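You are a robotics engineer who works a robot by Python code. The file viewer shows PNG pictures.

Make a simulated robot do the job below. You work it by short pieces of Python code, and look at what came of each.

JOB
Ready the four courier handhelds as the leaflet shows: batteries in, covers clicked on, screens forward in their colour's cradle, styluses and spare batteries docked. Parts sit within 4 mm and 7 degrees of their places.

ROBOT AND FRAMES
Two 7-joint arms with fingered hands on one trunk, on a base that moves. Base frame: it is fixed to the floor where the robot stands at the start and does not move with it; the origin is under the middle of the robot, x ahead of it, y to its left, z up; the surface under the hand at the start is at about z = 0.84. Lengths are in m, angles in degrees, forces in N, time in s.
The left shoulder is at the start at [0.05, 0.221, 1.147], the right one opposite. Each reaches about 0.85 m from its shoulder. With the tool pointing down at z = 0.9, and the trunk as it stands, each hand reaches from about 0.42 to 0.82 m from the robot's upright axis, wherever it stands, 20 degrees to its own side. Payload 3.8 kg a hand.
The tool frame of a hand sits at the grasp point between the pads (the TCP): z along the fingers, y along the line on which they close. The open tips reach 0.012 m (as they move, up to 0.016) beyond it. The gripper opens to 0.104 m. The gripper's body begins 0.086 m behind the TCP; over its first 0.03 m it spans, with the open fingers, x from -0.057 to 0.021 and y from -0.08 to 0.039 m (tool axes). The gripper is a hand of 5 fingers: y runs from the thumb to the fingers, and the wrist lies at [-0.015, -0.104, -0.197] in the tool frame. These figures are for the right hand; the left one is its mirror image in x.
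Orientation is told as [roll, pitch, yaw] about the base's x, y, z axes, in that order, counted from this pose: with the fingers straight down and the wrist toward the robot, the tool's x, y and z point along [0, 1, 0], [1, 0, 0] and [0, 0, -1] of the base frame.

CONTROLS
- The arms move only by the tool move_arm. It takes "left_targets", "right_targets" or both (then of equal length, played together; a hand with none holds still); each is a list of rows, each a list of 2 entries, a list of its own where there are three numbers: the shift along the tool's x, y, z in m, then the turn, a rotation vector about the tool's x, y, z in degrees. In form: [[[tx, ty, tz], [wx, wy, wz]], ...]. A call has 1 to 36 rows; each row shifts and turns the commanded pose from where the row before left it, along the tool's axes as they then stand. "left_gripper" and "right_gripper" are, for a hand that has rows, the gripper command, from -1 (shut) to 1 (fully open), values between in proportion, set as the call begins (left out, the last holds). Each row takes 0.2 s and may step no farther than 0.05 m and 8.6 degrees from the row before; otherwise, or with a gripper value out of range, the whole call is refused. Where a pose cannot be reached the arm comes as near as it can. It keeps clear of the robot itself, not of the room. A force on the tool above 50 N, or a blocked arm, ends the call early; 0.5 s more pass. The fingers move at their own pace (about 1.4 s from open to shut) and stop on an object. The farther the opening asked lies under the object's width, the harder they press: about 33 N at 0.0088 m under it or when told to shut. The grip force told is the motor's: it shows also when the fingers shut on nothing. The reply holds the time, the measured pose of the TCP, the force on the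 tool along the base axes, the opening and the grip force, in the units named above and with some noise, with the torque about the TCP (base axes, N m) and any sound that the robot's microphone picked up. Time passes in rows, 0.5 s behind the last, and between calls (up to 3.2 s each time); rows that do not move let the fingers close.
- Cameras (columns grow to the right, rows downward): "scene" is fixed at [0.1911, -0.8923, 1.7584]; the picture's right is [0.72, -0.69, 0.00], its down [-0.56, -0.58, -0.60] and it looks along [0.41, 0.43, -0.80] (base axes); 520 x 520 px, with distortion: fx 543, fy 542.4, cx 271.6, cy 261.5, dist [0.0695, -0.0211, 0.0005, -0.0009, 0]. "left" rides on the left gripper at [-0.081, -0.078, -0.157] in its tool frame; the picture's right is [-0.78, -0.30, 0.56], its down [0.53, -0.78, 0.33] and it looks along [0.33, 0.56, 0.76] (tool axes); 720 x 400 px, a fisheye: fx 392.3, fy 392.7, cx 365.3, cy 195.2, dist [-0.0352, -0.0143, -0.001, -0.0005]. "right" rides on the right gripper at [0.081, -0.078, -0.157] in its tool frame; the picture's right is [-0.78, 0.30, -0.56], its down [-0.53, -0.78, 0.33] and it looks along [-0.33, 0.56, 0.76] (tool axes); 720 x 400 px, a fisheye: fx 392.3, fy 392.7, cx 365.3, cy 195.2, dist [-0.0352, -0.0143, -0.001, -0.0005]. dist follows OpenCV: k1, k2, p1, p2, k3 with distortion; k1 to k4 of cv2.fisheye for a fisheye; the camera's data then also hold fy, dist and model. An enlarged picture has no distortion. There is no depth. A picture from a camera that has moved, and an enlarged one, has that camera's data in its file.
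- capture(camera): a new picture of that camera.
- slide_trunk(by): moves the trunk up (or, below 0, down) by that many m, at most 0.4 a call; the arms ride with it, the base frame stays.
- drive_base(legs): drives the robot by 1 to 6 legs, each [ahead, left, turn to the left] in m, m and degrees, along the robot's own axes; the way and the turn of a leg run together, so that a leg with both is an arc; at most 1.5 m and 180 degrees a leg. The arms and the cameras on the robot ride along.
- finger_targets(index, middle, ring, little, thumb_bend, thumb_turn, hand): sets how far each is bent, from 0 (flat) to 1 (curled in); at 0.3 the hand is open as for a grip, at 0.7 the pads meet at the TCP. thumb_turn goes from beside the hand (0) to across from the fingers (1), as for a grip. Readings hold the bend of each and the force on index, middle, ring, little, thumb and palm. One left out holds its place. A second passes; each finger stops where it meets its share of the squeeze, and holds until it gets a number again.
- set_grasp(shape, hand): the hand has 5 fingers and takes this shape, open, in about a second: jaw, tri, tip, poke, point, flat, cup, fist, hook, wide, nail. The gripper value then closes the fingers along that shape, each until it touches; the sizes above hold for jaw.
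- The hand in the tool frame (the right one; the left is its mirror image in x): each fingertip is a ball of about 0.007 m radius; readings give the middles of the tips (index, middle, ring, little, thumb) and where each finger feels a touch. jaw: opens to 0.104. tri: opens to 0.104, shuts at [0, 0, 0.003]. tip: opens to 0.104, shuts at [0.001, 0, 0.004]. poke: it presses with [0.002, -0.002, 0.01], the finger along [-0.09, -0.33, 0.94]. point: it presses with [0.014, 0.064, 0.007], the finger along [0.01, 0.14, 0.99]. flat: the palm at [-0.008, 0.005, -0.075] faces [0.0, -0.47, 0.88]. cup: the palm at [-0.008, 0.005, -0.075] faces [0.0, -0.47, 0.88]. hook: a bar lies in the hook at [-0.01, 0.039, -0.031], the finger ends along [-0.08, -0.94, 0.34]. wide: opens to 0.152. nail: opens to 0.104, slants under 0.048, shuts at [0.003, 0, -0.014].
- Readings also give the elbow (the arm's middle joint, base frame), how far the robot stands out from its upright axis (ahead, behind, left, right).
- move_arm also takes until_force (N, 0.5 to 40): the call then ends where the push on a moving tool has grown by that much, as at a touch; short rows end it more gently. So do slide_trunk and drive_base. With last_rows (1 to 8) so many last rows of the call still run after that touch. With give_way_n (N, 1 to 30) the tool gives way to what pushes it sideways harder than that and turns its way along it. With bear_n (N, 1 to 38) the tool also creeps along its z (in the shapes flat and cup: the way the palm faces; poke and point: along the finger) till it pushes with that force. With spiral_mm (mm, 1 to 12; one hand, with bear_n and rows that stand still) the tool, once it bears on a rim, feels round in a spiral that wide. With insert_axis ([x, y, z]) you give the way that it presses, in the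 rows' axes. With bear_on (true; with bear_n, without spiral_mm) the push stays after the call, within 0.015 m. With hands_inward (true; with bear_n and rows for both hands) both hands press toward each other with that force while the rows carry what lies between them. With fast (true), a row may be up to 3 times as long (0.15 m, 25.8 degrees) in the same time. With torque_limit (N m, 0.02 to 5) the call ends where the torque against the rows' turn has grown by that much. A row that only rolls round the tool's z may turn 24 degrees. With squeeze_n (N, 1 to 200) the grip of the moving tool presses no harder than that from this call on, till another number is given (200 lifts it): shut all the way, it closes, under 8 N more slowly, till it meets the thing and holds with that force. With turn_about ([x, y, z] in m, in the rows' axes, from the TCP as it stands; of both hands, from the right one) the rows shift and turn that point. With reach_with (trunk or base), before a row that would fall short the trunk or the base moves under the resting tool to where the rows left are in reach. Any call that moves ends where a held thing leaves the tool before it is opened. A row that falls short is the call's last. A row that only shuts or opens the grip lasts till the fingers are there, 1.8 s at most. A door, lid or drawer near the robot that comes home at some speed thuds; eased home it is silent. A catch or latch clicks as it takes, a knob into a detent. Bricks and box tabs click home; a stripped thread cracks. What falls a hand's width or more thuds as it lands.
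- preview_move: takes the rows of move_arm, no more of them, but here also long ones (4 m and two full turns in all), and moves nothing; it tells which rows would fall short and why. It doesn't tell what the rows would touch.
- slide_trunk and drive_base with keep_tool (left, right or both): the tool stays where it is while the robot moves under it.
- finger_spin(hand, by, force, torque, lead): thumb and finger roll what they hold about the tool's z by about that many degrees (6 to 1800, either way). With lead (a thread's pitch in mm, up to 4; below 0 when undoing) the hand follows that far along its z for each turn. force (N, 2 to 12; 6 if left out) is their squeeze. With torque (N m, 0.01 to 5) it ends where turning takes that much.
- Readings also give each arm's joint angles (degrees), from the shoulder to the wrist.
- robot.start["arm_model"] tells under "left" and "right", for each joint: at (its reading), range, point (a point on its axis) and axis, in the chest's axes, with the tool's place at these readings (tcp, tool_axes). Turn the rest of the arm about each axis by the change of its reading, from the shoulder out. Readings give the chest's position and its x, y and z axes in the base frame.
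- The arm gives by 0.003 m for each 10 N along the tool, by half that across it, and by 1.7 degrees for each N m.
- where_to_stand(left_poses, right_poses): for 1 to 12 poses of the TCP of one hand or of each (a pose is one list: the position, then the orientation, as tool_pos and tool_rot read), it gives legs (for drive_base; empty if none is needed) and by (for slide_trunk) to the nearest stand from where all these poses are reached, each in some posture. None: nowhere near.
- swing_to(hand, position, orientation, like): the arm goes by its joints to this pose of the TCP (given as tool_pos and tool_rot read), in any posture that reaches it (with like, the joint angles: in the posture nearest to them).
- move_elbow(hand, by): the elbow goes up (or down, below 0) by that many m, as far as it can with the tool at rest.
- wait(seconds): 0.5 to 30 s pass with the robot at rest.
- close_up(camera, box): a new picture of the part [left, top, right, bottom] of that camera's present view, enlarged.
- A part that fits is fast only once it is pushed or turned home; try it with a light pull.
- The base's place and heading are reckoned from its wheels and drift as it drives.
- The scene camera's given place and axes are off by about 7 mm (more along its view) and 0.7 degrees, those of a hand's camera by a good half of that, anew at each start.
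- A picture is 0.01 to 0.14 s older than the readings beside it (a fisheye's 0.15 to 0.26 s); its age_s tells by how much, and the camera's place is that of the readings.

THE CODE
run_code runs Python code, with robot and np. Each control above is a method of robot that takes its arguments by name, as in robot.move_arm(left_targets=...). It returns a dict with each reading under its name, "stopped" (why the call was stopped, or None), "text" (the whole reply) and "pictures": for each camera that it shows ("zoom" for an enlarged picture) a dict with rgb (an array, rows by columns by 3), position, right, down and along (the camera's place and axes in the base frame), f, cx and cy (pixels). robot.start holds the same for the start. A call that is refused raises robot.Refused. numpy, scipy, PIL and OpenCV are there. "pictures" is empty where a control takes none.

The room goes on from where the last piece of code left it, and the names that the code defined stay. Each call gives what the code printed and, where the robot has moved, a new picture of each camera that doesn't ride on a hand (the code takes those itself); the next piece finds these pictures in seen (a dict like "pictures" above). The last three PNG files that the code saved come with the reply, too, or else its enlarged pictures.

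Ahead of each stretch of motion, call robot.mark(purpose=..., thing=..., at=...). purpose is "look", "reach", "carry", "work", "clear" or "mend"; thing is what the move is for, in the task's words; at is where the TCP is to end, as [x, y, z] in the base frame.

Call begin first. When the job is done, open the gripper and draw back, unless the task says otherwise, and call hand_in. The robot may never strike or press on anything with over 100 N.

Request:
begin()

```text
The code runs in /workdir/runs/start0.
clock: 0.0
left_tool_pos: [0.4935, -0.0544, 1.0961]
left_tool_rot: [0.0, -0.1, 0.0]
left_contact_force: [-1.3, -0.1, -0.7]
left_wrist_torque: [0.01, -0.01, -0.01]
left_width: 0.1037
left_grasp_force: 0.1
left_shape: jaw
left_bend: [0.3, 0.3, 0.3, 0.3, 0.3, 0.97]
left_finger forces: [0.0, 0.0, 0.1, 0.0, 0.0, 0.0]
left_fingertips: [[-0.0061, 0.0584, 0.0032], [0.0111, 0.0586, 0.004], [0.0272, 0.06, -0.0007], [0.0423, 0.0568, -0.0183], [0.0003, -0.0589, 0.002]]
left_joint angles: [87.3, 6.2, -54.5, 98.0, 41.0, -115.2, 64.4]
left_elbow: [0.3409, 0.2284, 1.1115]
right_tool_pos: [0.3644, -0.4803, 1.1818]
right_tool_rot: [0.0, 0.0, 0.0]
right_contact_force: [-0.3, 0.9, -0.4]
right_wrist_torque: [0.01, 0.04, 0.02]
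right_width: 0.1036
right_grasp_force: 0.0
right_shape: jaw
right_bend: [0.3, 0.3, 0.3, 0.3, 0.3, 0.97]
right_finger forces: [0.0, 0.0, 0.0, 0.0, 0.1, 0.1]
right_fingertips: [[0.0057, 0.0581, 0.0033], [-0.0113, 0.0588, 0.0041], [-0.0275, 0.0595, 0.0001], [-0.043, 0.0571, -0.0192], [0.001, -0.0589, 0.0022]]
right_joint angles: [21.3, 76.0, 43.0, 107.3, 82.6, -111.2, 8.1]
right_elbow: [0.0863, -0.5079, 1.1033]
trunk travel left (down, up): [-0.225, 0.231]
robot x, y, heading: [0.0011, 0.0001, 0.1]
stands out: [0.57, 0.316, 0.295, 0.57]
chest position: [0.0108, -0.0008, 1.1527]
chest axes: [[0.99, 0.0, -0.1411], [0.0, 1.0, 0.0001], [0.1411, -0.0001, 0.99]]
at 0 s; pictures: scene
```

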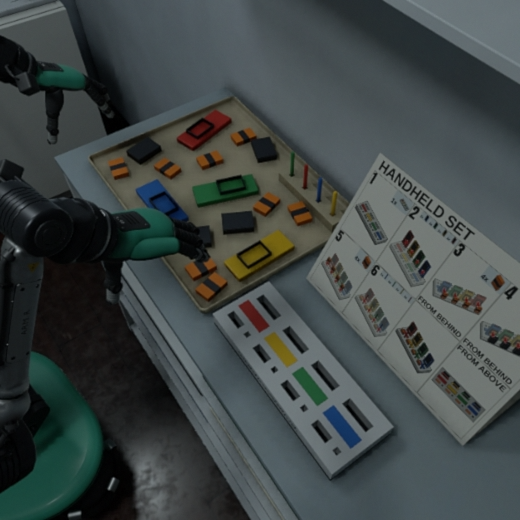

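```python
from PIL import Image
import cv2
def save(p,name):
    Image.fromarray(p['rgb']).save(name)
r=robot.close_up(camera='scene',box=[300,140,520,450]); save(r['pictures']['zoom'],'a.png'); print(r['text']); print(r['pictures']['zoom']['rgb'].shape)
r=robot.close_up(camera='scene',box=[80,80,360,320]); save(r['pictures']['zoom'],'b.png')
r=robot.close_up(camera='scene',box=[200,270,410,480]); save(r['pictures']['zoom'],'c.png')
print(robot.start.keys()); print(robot.start['arm_model'])
print({k:v for k,v in robot.start['pictures']['scene'].items() if k!='rgb'})
```

```text
1.69 times; it has an f, cx and cy of its own
(520, 520, 3)
dict_keys(['stopped', 'text', 'clock', 'left_tool_pos', 'left_tool_rot', 'left_contact_force', 'left_wrist_torque', 'left_width', 'left_grasp_force', 'left_shape', 'left_bend', 'left_finger forces', 'left_fingertips', 'left_joint angles', 'left_elbow', 'right_tool_pos', 'right_tool_rot', 'right_contact_force', 'right_wrist_torque', 'right_width', 'right_grasp_force', 'right_shape', 'right_bend', 'right_finger forces', 'right_fingertips', 'right_joint angles', 'right_elbow', 'trunk travel left (down, up)', 'robot x, y, heading', 'stands out', 'chest position', 'chest axes', 'pictures', 'arm_model'])
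{'left': {'at': [87.34, 6.19, -54.49, 97.99, 40.98, -115.17, 64.42], 'range': [[-66.0, 170.0], [-23.0, 147.0], [-147.0, 147.0], [2.0, 144.0], [-164.0, 164.0], [-115.0, 115.0], [-172.0, 172.0]], 'point': [[0.0397, 0.1522, 0.0002], [0.0397, 0.2213, 0.0002], [0.1267, 0.2307, -0.0038], [0.3331, 0.2288, 0.0039], [0.3601, 0.1429, 0.0654], [0.3545, -0.0391, 0.1941], [0.3935, -0.0391, 0.1553]], 'axis': [[0.0, -1.0, 0.0001], [0.0461, 0.0001, 0.9989], [-0.9931, -0.1077, 0.0459], [0.025, -0.5776, -0.816], [0.0248, 0.8163, -0.5771], [-0.6366, -0.4322, -0.6388], [-0.7082, -0.0004, 0.706]], 'slides': [False, False, False, False, False, False, False], 'tcp': [0.4857, -0.0541, 0.0136], 'tool_axes': [[-0.0005, 1.0, 0.0], [0.99, 0.0005, 0.1407], [0.1407, 0.0001, -0.99]]}, 'right': {'at': [21.33, 76.0, 42.99, 107.27, 82.65, -111.25, 8.05], 'range': [[-66.0, 170.0], [-23.0, 147.0], [-147.0, 147.0], [2.0, 144.0], [-164.0, 164.0], [-115.0, 115.0], [-172.0, 172.0]], 'point': [[0.0397, -0.1519, 0.0002], [0.0397, -0.2209, 0.0003], [0.0474, -0.306, -0.0195], [0.0784, -0.5092, -0.0394], [0.1262, -0.5243, 0.0575], [0.2142, -0.4952, 0.2603], [0.2531, -0.4952, 0.2215]], 'axis': [[0.0, -1.0, 0.0001], [-0.9314, 0.0, -0.364], [0.088, -0.9703, -0.2252], [-0.8934, -0.1769, 0.4129], [0.3945, 0.1307, 0.9096], [0.0988, -0.9901, 0.0994], [0.7085, -0.0002, -0.7057]], 'slides': [False, False, False, False, False, False, False], 'tcp': [0.3454, -0.4802, 0.0798], 'tool_axes': [[0.0001, 1.0, -0.0002], [0.99, 0.0, 0.1412], [0.1412, -0.0002, -0.99]]}}
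{'position': array([ 0.1911, -0.8923,  1.7584]), 'right': array([ 0.7225, -0.6913,  0.    ]), 'down': array([-0.555 , -0.5801, -0.5962]), 'along': array([ 0.4122,  0.4308, -0.8028]), 'f': 543.0, 'cx': 271.6, 'cy': 261.5, 'fy': 542.4, 'dist': array([ 0.0695, -0.0211,  0.0005, -0.0009,  0.    ]), 'model': 'radial', 'age_s': 0.041}
at 0 s; pictures: a.png, b.png, c.png
```

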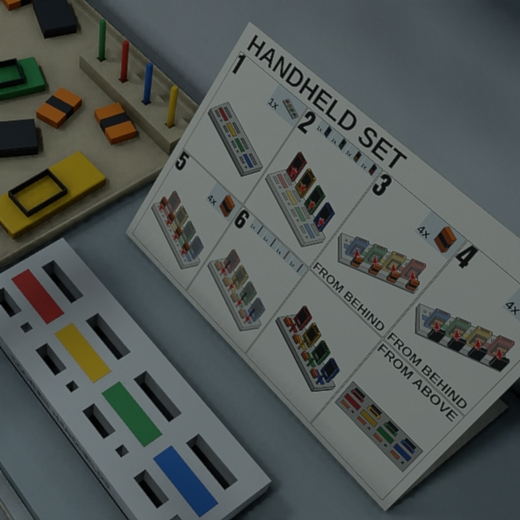

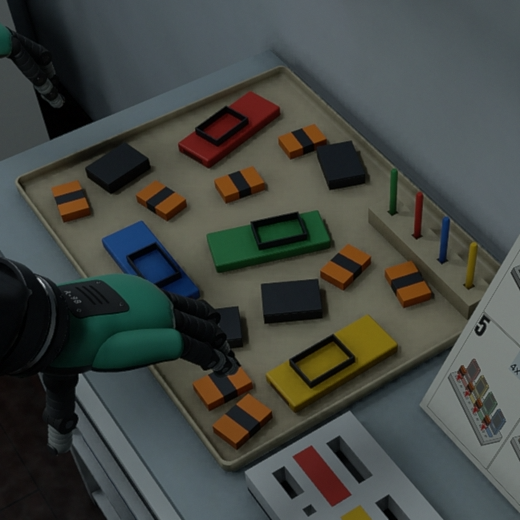

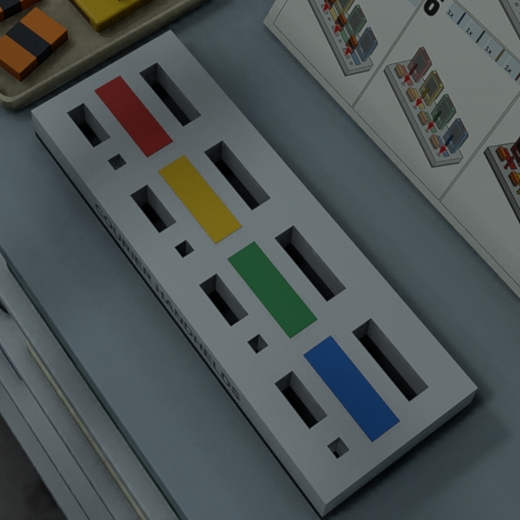

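```python
def zoom(cam,box,name=None,gain=1.6):
    p=robot.close_up(camera=cam,box=box)['pictures']['zoom']
    if name:
        Image.fromarray(np.clip((p['rgb']/255.)**0.8*255*gain/1.2,0,255).astype(np.uint8)).save(name)
    return p
def rz(p,ang,s=2):
    im=Image.fromarray(np.clip((p['rgb']/255.)**0.8*255*1.4,0,255).astype(np.uint8)).resize((520*s,520*s),Image.BICUBIC).rotate(ang,Image.BICUBIC)
    return im
rz(zoom('scene',[345,160,432,247]),30).save('a.png')
rz(zoom('scene',[375,205,462,292]),30).save('b.png')
rz(zoom('scene',[420,240,507,327]),30).save('c.png')
```

```text
at 0 s; pictures: a.png, b.png, c.png
```

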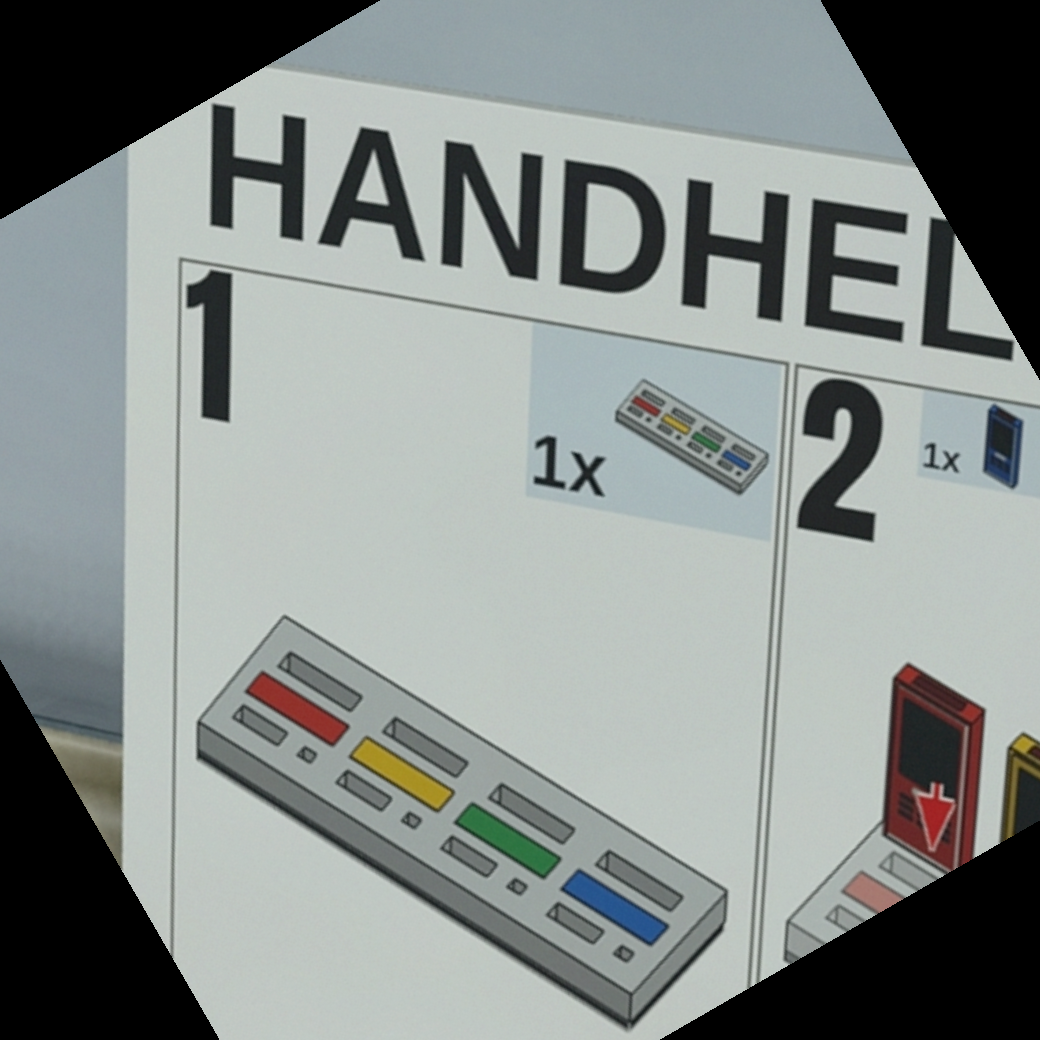

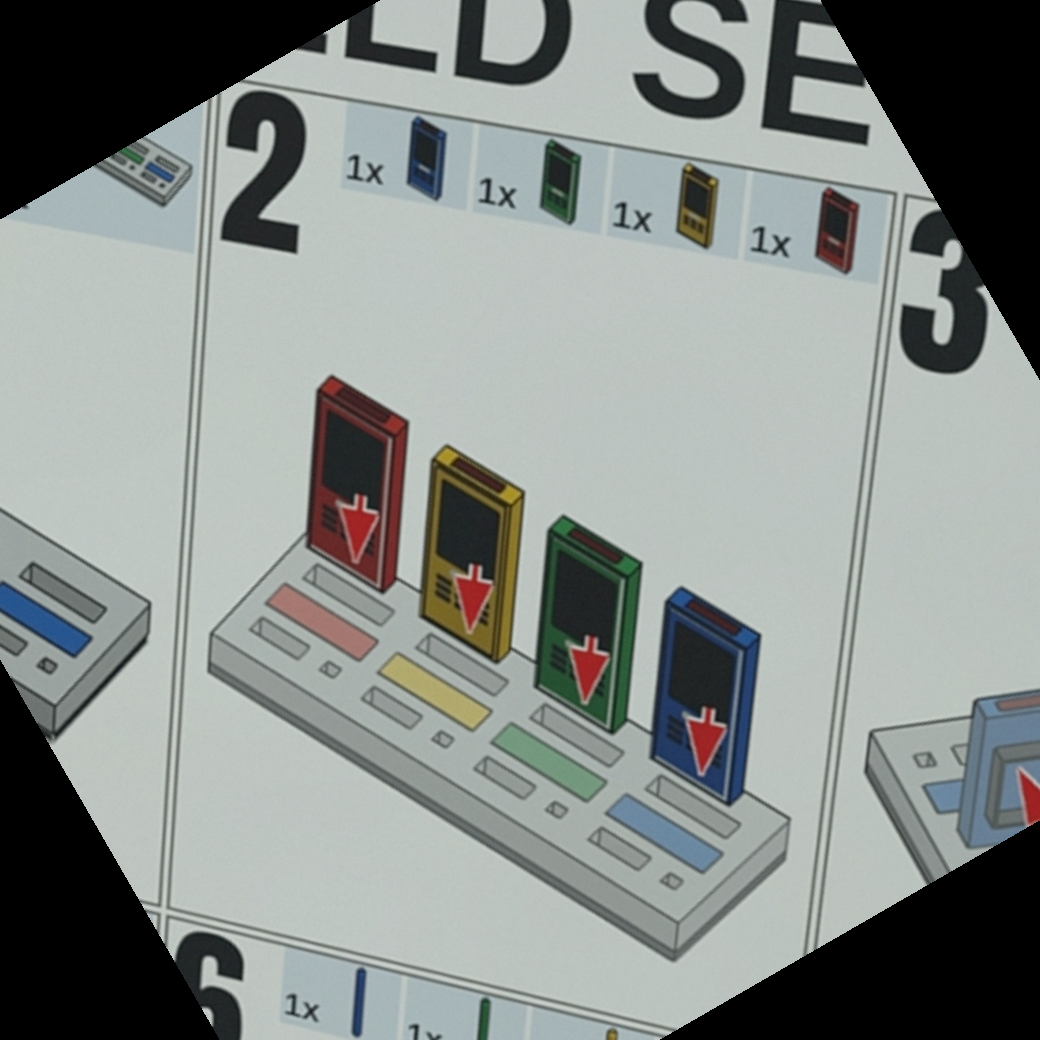

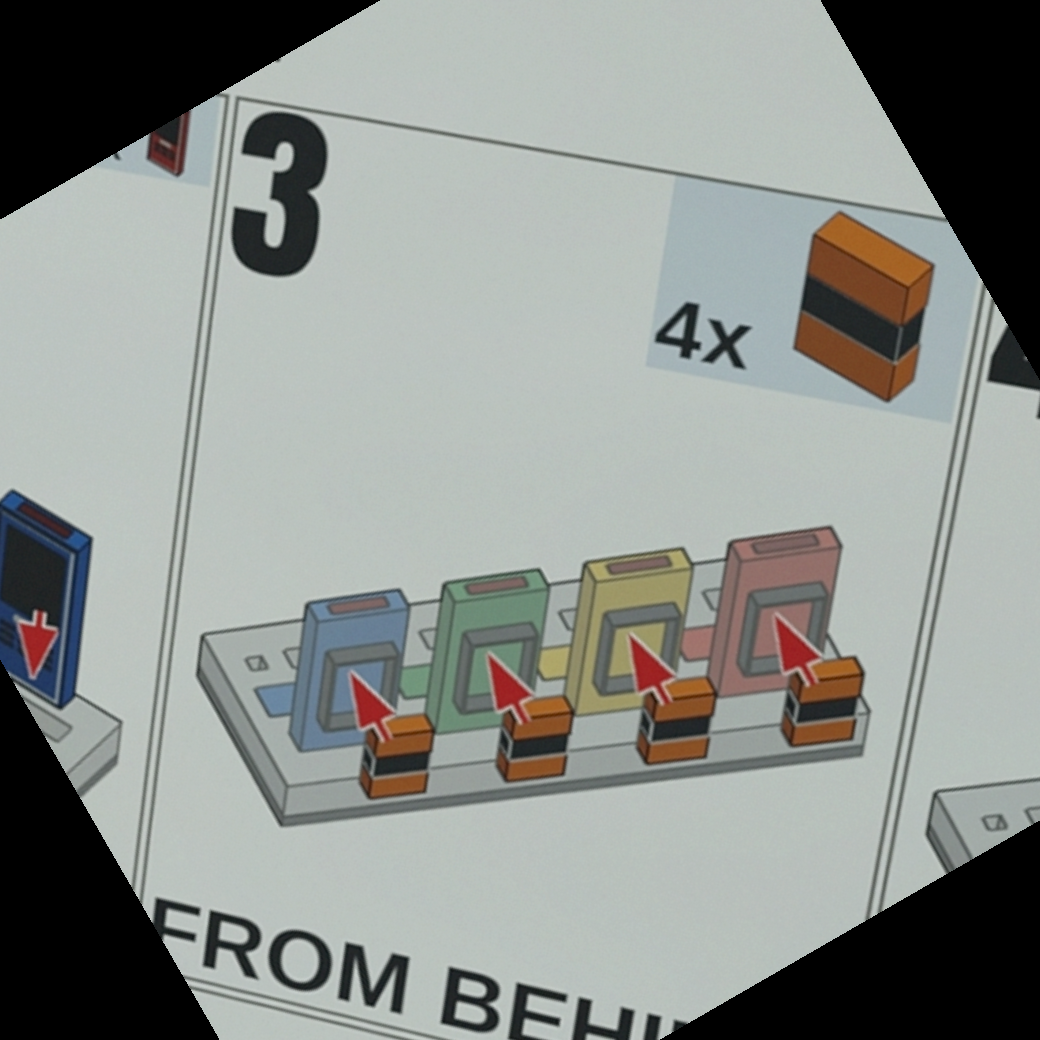

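```python
rz(zoom('scene',[433,275,520,362]),30).save('a.png')
rz(zoom('scene',[305,225,402,322]),30).save('b.png')
rz(zoom('scene',[385,310,495,420]),30).save('c.png')
```

```text
at 0 s; pictures: a.png, b.png, c.png
```

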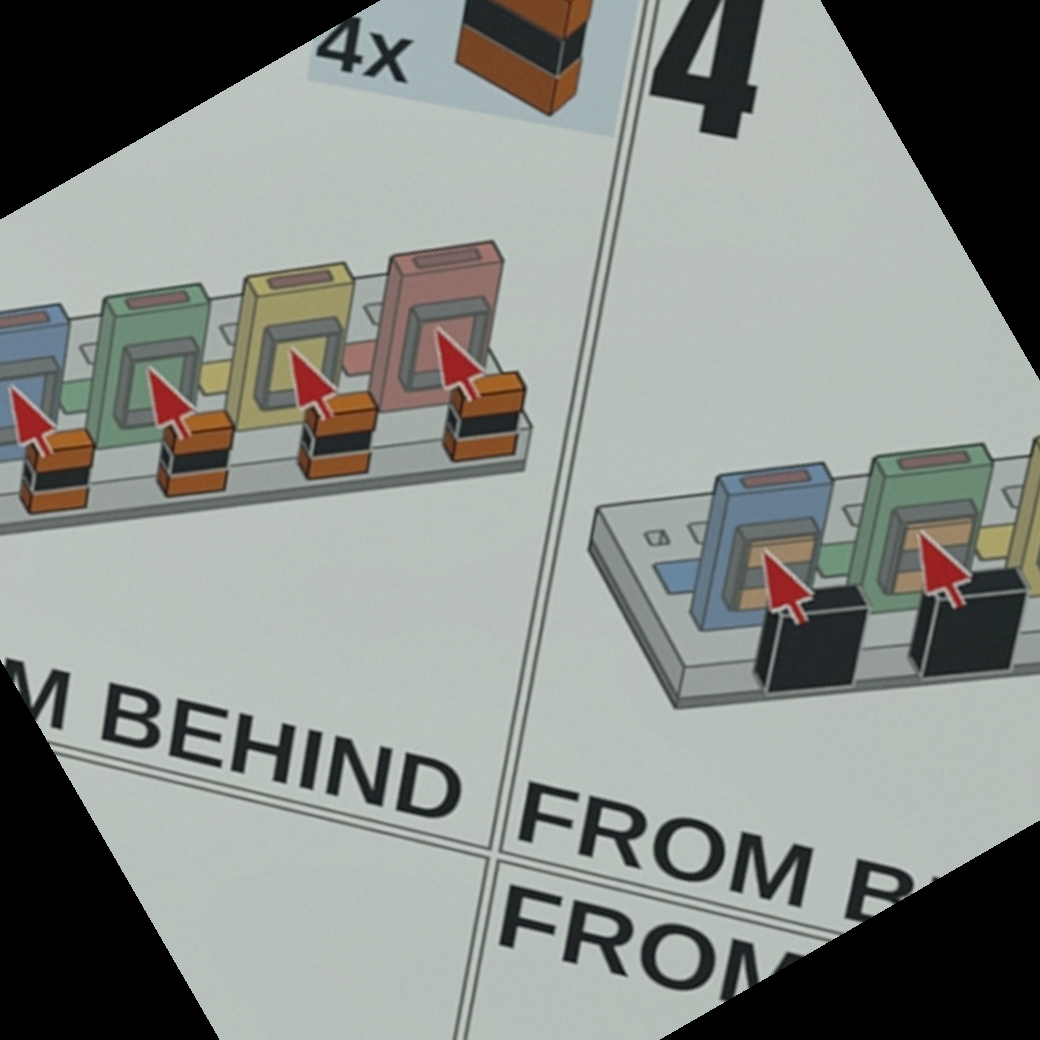

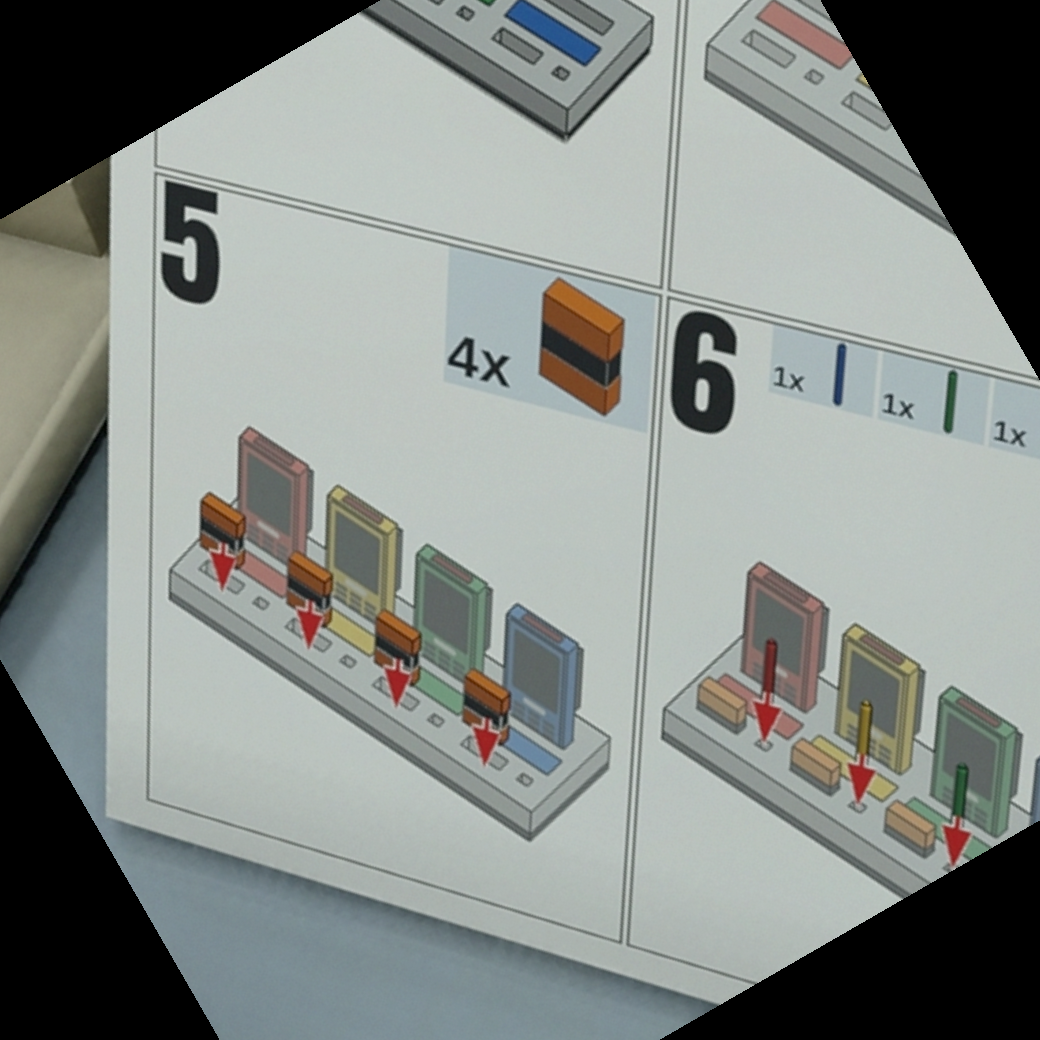

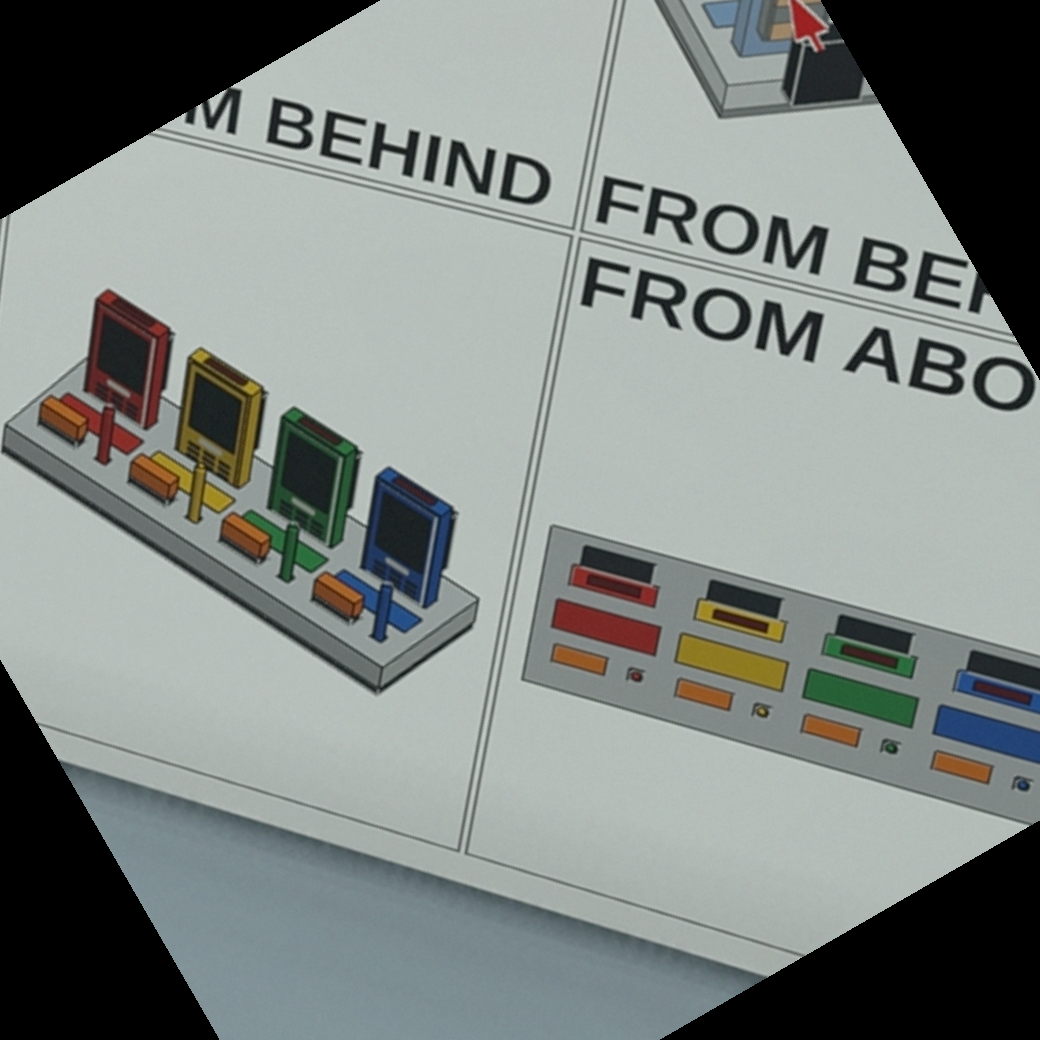

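```python
def bright(rgb,g=1.4):
    return np.clip((rgb/255.)**0.8*255*g,0,255).astype(np.uint8)
L0=robot.capture(camera='left')['pictures']['left']; R0=robot.capture(camera='right')['pictures']['right']
Image.fromarray(bright(L0['rgb'],1.1)).resize((1440,800),Image.BICUBIC).save('a.png'); Image.fromarray(bright(R0['rgb'],1.1)).resize((1440,800),Image.BICUBIC).save('b.png')
for p in (L0,R0): print({k:v for k,v in p.items() if k!='rgb'})
import time
```

```text
{'position': array([ 0.4155, -0.1369,  1.2542]), 'right': array([-0.2963, -0.7753, -0.5578]), 'down': array([-0.7763,  0.5358, -0.3321]), 'along': array([ 0.5564,  0.3346, -0.7606]), 'f': 392.3, 'cx': 365.3, 'cy': 195.2, 'fy': 392.7, 'dist': array([-0.0352, -0.0143, -0.001 , -0.0005]), 'model': 'fisheye', 'age_s': 0.246}
{'position': array([ 0.2864, -0.3984,  1.3381]), 'right': array([ 0.2965, -0.7757,  0.5571]), 'down': array([-0.776 , -0.5357, -0.333 ]), 'along': array([ 0.5567, -0.3336, -0.7608]), 'f': 392.3, 'cx': 365.3, 'cy': 195.2, 'fy': 392.7, 'dist': array([-0.0352, -0.0143, -0.001 , -0.0005]), 'model': 'fisheye', 'age_s': 0.2}
at 0 s; pictures: a.png, b.png
```

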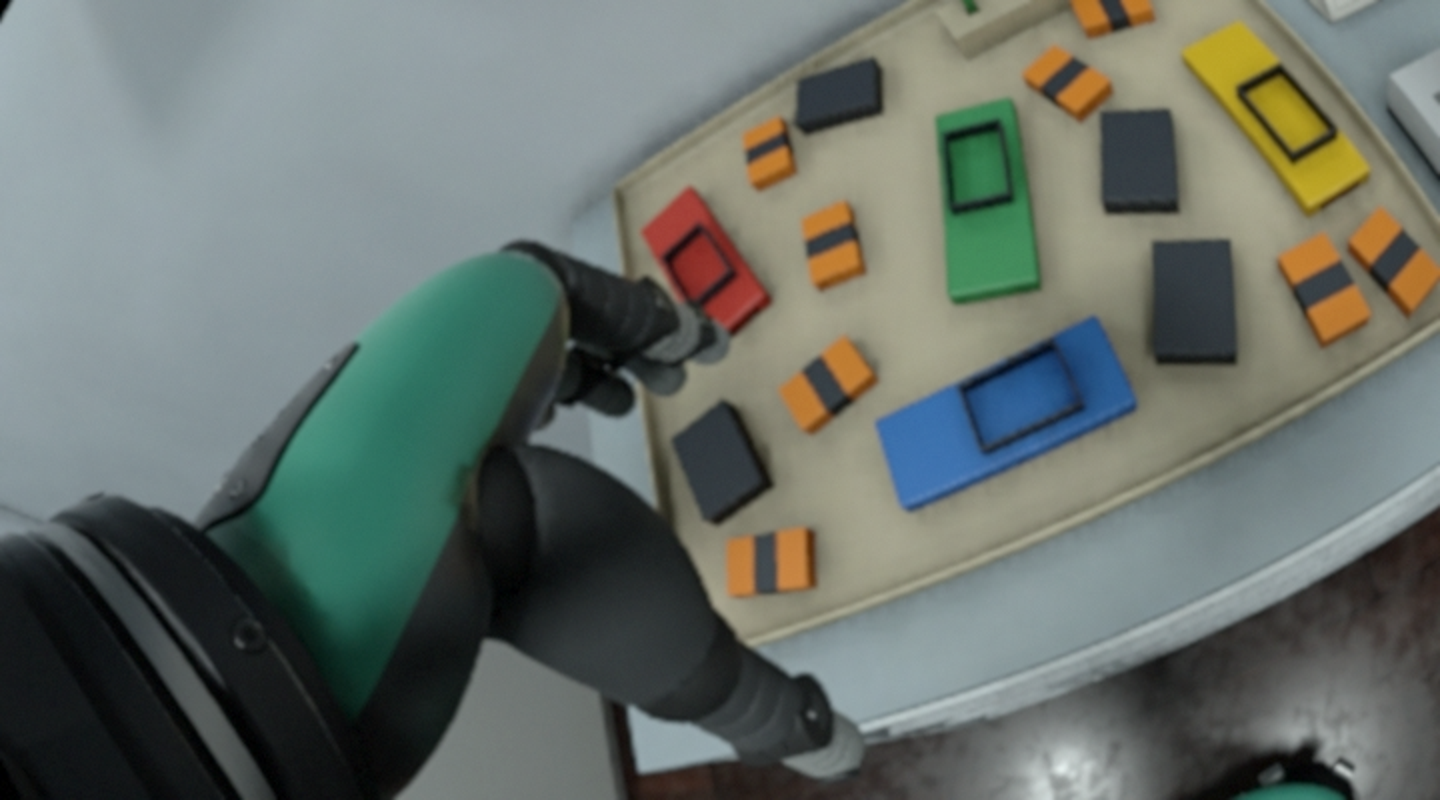

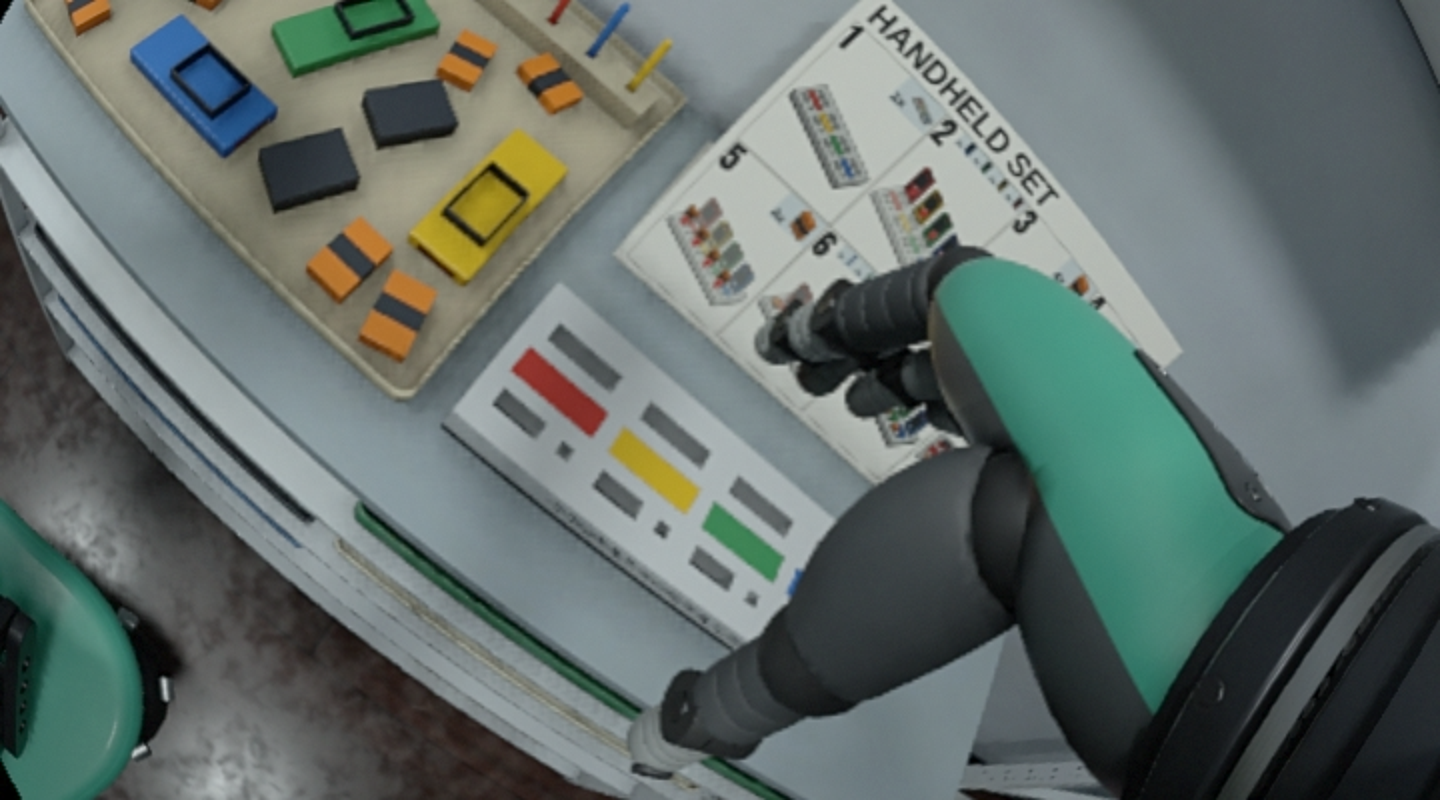

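```python
import pickle, os
from scipy.spatial.transform import Rotation as Rot
from scipy.optimize import least_squares
np.set_printoptions(precision=4,suppress=True,linewidth=160)
def camR(p):
    R=np.array([p['right'],p['down'],p['along']],float).T
    u,_,v=np.linalg.svd(R); return u@v
def proj(p,X):
    X=np.atleast_2d(np.array(X,float)); c=(X-p['position'])@camR(p)
    fx=p['f']; fy=p.get('fy',fx); m=p.get('model')
    x=c[:,0]/c[:,2]; y=c[:,1]/c[:,2]
    if m=='fisheye':
        k=p['dist']; r=np.hypot(c[:,0],c[:,1]); th=np.arctan2(r,c[:,2]); td=th*(1+k[0]*th**2+k[1]*th**4+k[2]*th**6+k[3]*th**8)
        x=c[:,0]/r*td; y=c[:,1]/r*td
    elif m=='radial':
        k1,k2,p1,p2,k3=p['dist']; r2=x*x+y*y; s=1+k1*r2+k2*r2**2+k3*r2**3
        x,y=x*s+2*p1*x*y+p2*(r2+2*x*x), y*s+p1*(r2+2*y*y)+2*p2*x*y
    return np.c_[fx*x+p['cx'],fy*y+p['cy']]
def ray(p,uv):
    uv=np.atleast_2d(np.array(uv,float)); fx=p['f']; fy=p.get('fy',fx); m=p.get('model')
    K=np.array([[fx,0,p['cx']],[0,fy,p['cy']],[0,0,1]])
    if m=='fisheye': n=cv2.fisheye.undistortPoints(uv[:,None],K,np.array(p['dist']))[:,0]
    elif m=='radial': n=cv2.undistortPoints(uv[:,None],K,np.array(p['dist']))[:,0]
    else: n=np.c_[(uv[:,0]-p['cx'])/fx,(uv[:,1]-p['cy'])/fy]
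    d=np.c_[n,np.ones(len(n))]@camR(p).T
    return d/np.linalg.norm(d,axis=1)[:,None]
def onz(p,uv,z):
    d=ray(p,uv); return p['position']+d*((z-p['position'][2])/d[:,2])[:,None]
def tri(obs):
    A=np.zeros((3,3)); b=np.zeros(3)
    for p,uv in obs:
        d=ray(p,uv)[0]; M=np.eye(3)-np.outer(d,d); A+=M; b+=M@p['position']
    X=np.linalg.solve(A,b)
    return X,[float(np.linalg.norm(np.cross(X-p['position'],ray(p,uv)[0]))) for p,uv in obs]
S0=robot.capture(camera='scene')['pictures']['scene']
z=zoom('scene',[215,220,305,310]); print({k:v for k,v in z.items() if k!='rgb'}, z['rgb'].shape)
Image.fromarray(bright(z['rgb'])).resize((1040,1040),Image.BICUBIC).save('a.png')
z=zoom('left',[560,0,700,120]); print({k:v for k,v in z.items() if k!='rgb'}, z['rgb'].shape)
Image.fromarray(bright(z['rgb'],1.1)).save('b.png')
z=zoom('right',[170,30,310,150]); print({k:v for k,v in z.items() if k!='rgb'}, z['rgb'].shape)
Image.fromarray(bright(z['rgb'],1.1)).save('c.png')
print(tri([(S0,[224,262]),(L0,[1310/2,205/2]),(R0,[410/2,235/2])]))
```

```text
{'position': array([ 0.1911, -0.8923,  1.7584]), 'right': array([ 0.7225, -0.6913,  0.    ]), 'down': array([-0.555 , -0.5801, -0.5962]), 'along': array([ 0.4122,  0.4308, -0.8028]), 'f': 3133.9, 'cx': 326.8, 'cy': 239.8, 'age_s': 0.041} (520, 520, 3)
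{'position': array([ 0.4155, -0.1369,  1.2542]), 'right': array([-0.2963, -0.7753, -0.5578]), 'down': array([-0.7763,  0.5358, -0.3321]), 'along': array([ 0.5564,  0.3346, -0.7606]), 'f': 763.4, 'cx': -425.1, 'cy': 775.4, 'age_s': 0.246} (720, 720, 3)
{'position': array([ 0.2864, -0.3984,  1.3381]), 'right': array([ 0.2965, -0.7757,  0.5571]), 'down': array([-0.776 , -0.5357, -0.333 ]), 'along': array([ 0.5567, -0.3336, -0.7608]), 'f': 1581.5, 'cx': 945.2, 'cy': 851.3, 'age_s': 0.2} (720, 720, 3)
(array([ 0.5881, -0.3352,  0.8513]), [0.003807315288314983, 0.0017111351730928163, 0.005331190692046038])
at 0 s; pictures: a.png, b.png, c.png
```

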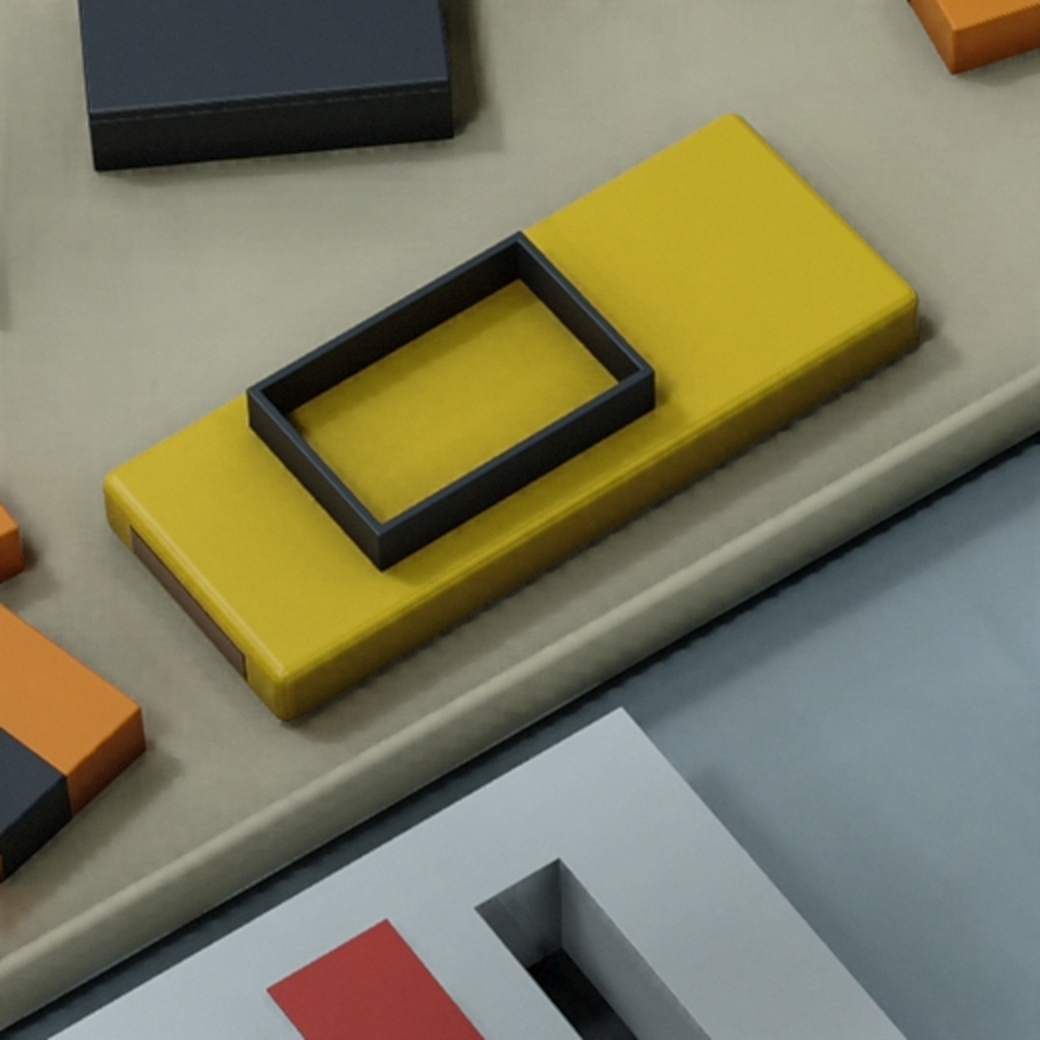

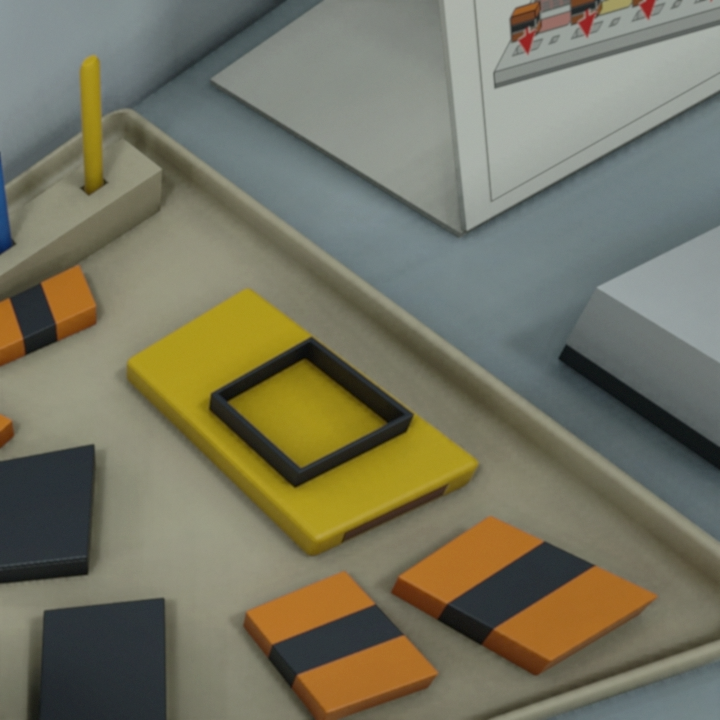

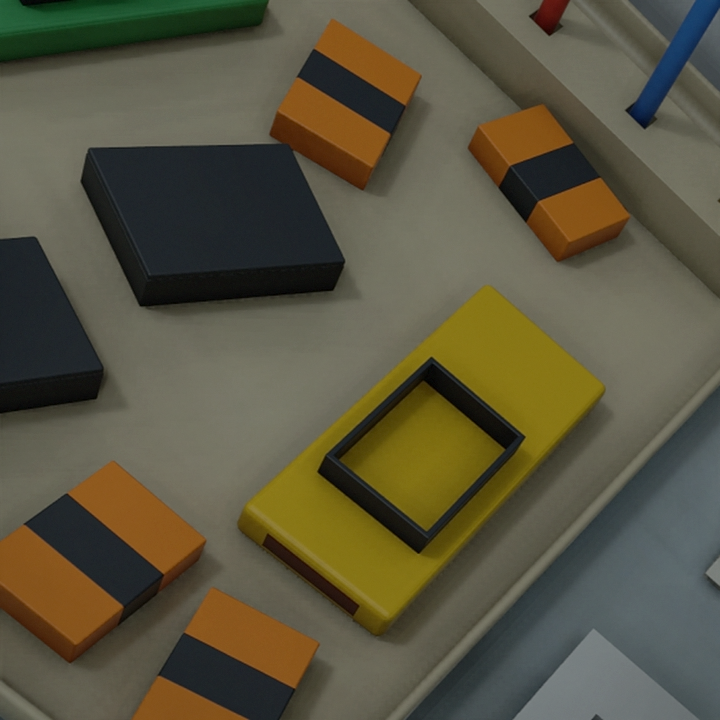

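```python
def topview(p,x0,x1,y0,y1,z,res=0.001,rgb=None):
    xs=np.arange(x1,x0,-res); ys=np.arange(y1,y0,-res)
    Y,X=np.meshgrid(ys,xs); P=np.c_[X.ravel(),Y.ravel(),np.full(X.size,z)]
    uv=proj(p,P).astype(np.float32)
    return cv2.remap(p['rgb'] if rgb is None else rgb,uv[:,0].reshape(X.shape),uv[:,1].reshape(X.shape),cv2.INTER_CUBIC)
def grid(im,x0,x1,y0,y1,res,step=0.05):
    im=im.copy()
    for x in np.arange(np.ceil(x0/step)*step,x1,step):
        r=int(round((x1-x)/res)); cv2.line(im,(0,r),(12,r),(255,255,0),1); cv2.putText(im,'%.2f'%x,(14,r+4),0,0.4,(255,255,0),1)
    for y in np.arange(np.ceil(y0/step)*step,y1,step):
        c=int(round((y1-y)/res)); cv2.line(im,(c,0),(c,12),(255,255,0),1); cv2.putText(im,'%.2f'%y,(c-18,26),0,0.4,(255,255,0),1)
    return im
Image.fromarray(grid(bright(topview(S0,0.35,1.0,-0.9,0.25,0.855,0.0008)),0.35,1.0,-0.9,0.25,0.0008)).save('a.png')
Image.fromarray(grid(bright(topview(L0,0.35,1.0,-0.9,0.25,0.855,0.0008),1.0),0.35,1.0,-0.9,0.25,0.0008)).save('b.png')
Image.fromarray(grid(bright(topview(R0,0.35,1.0,-0.9,0.25,0.855,0.0008),1.0),0.35,1.0,-0.9,0.25,0.0008)).save('c.png')
```

```text
at 0 s; pictures: a.png, b.png, c.png
```

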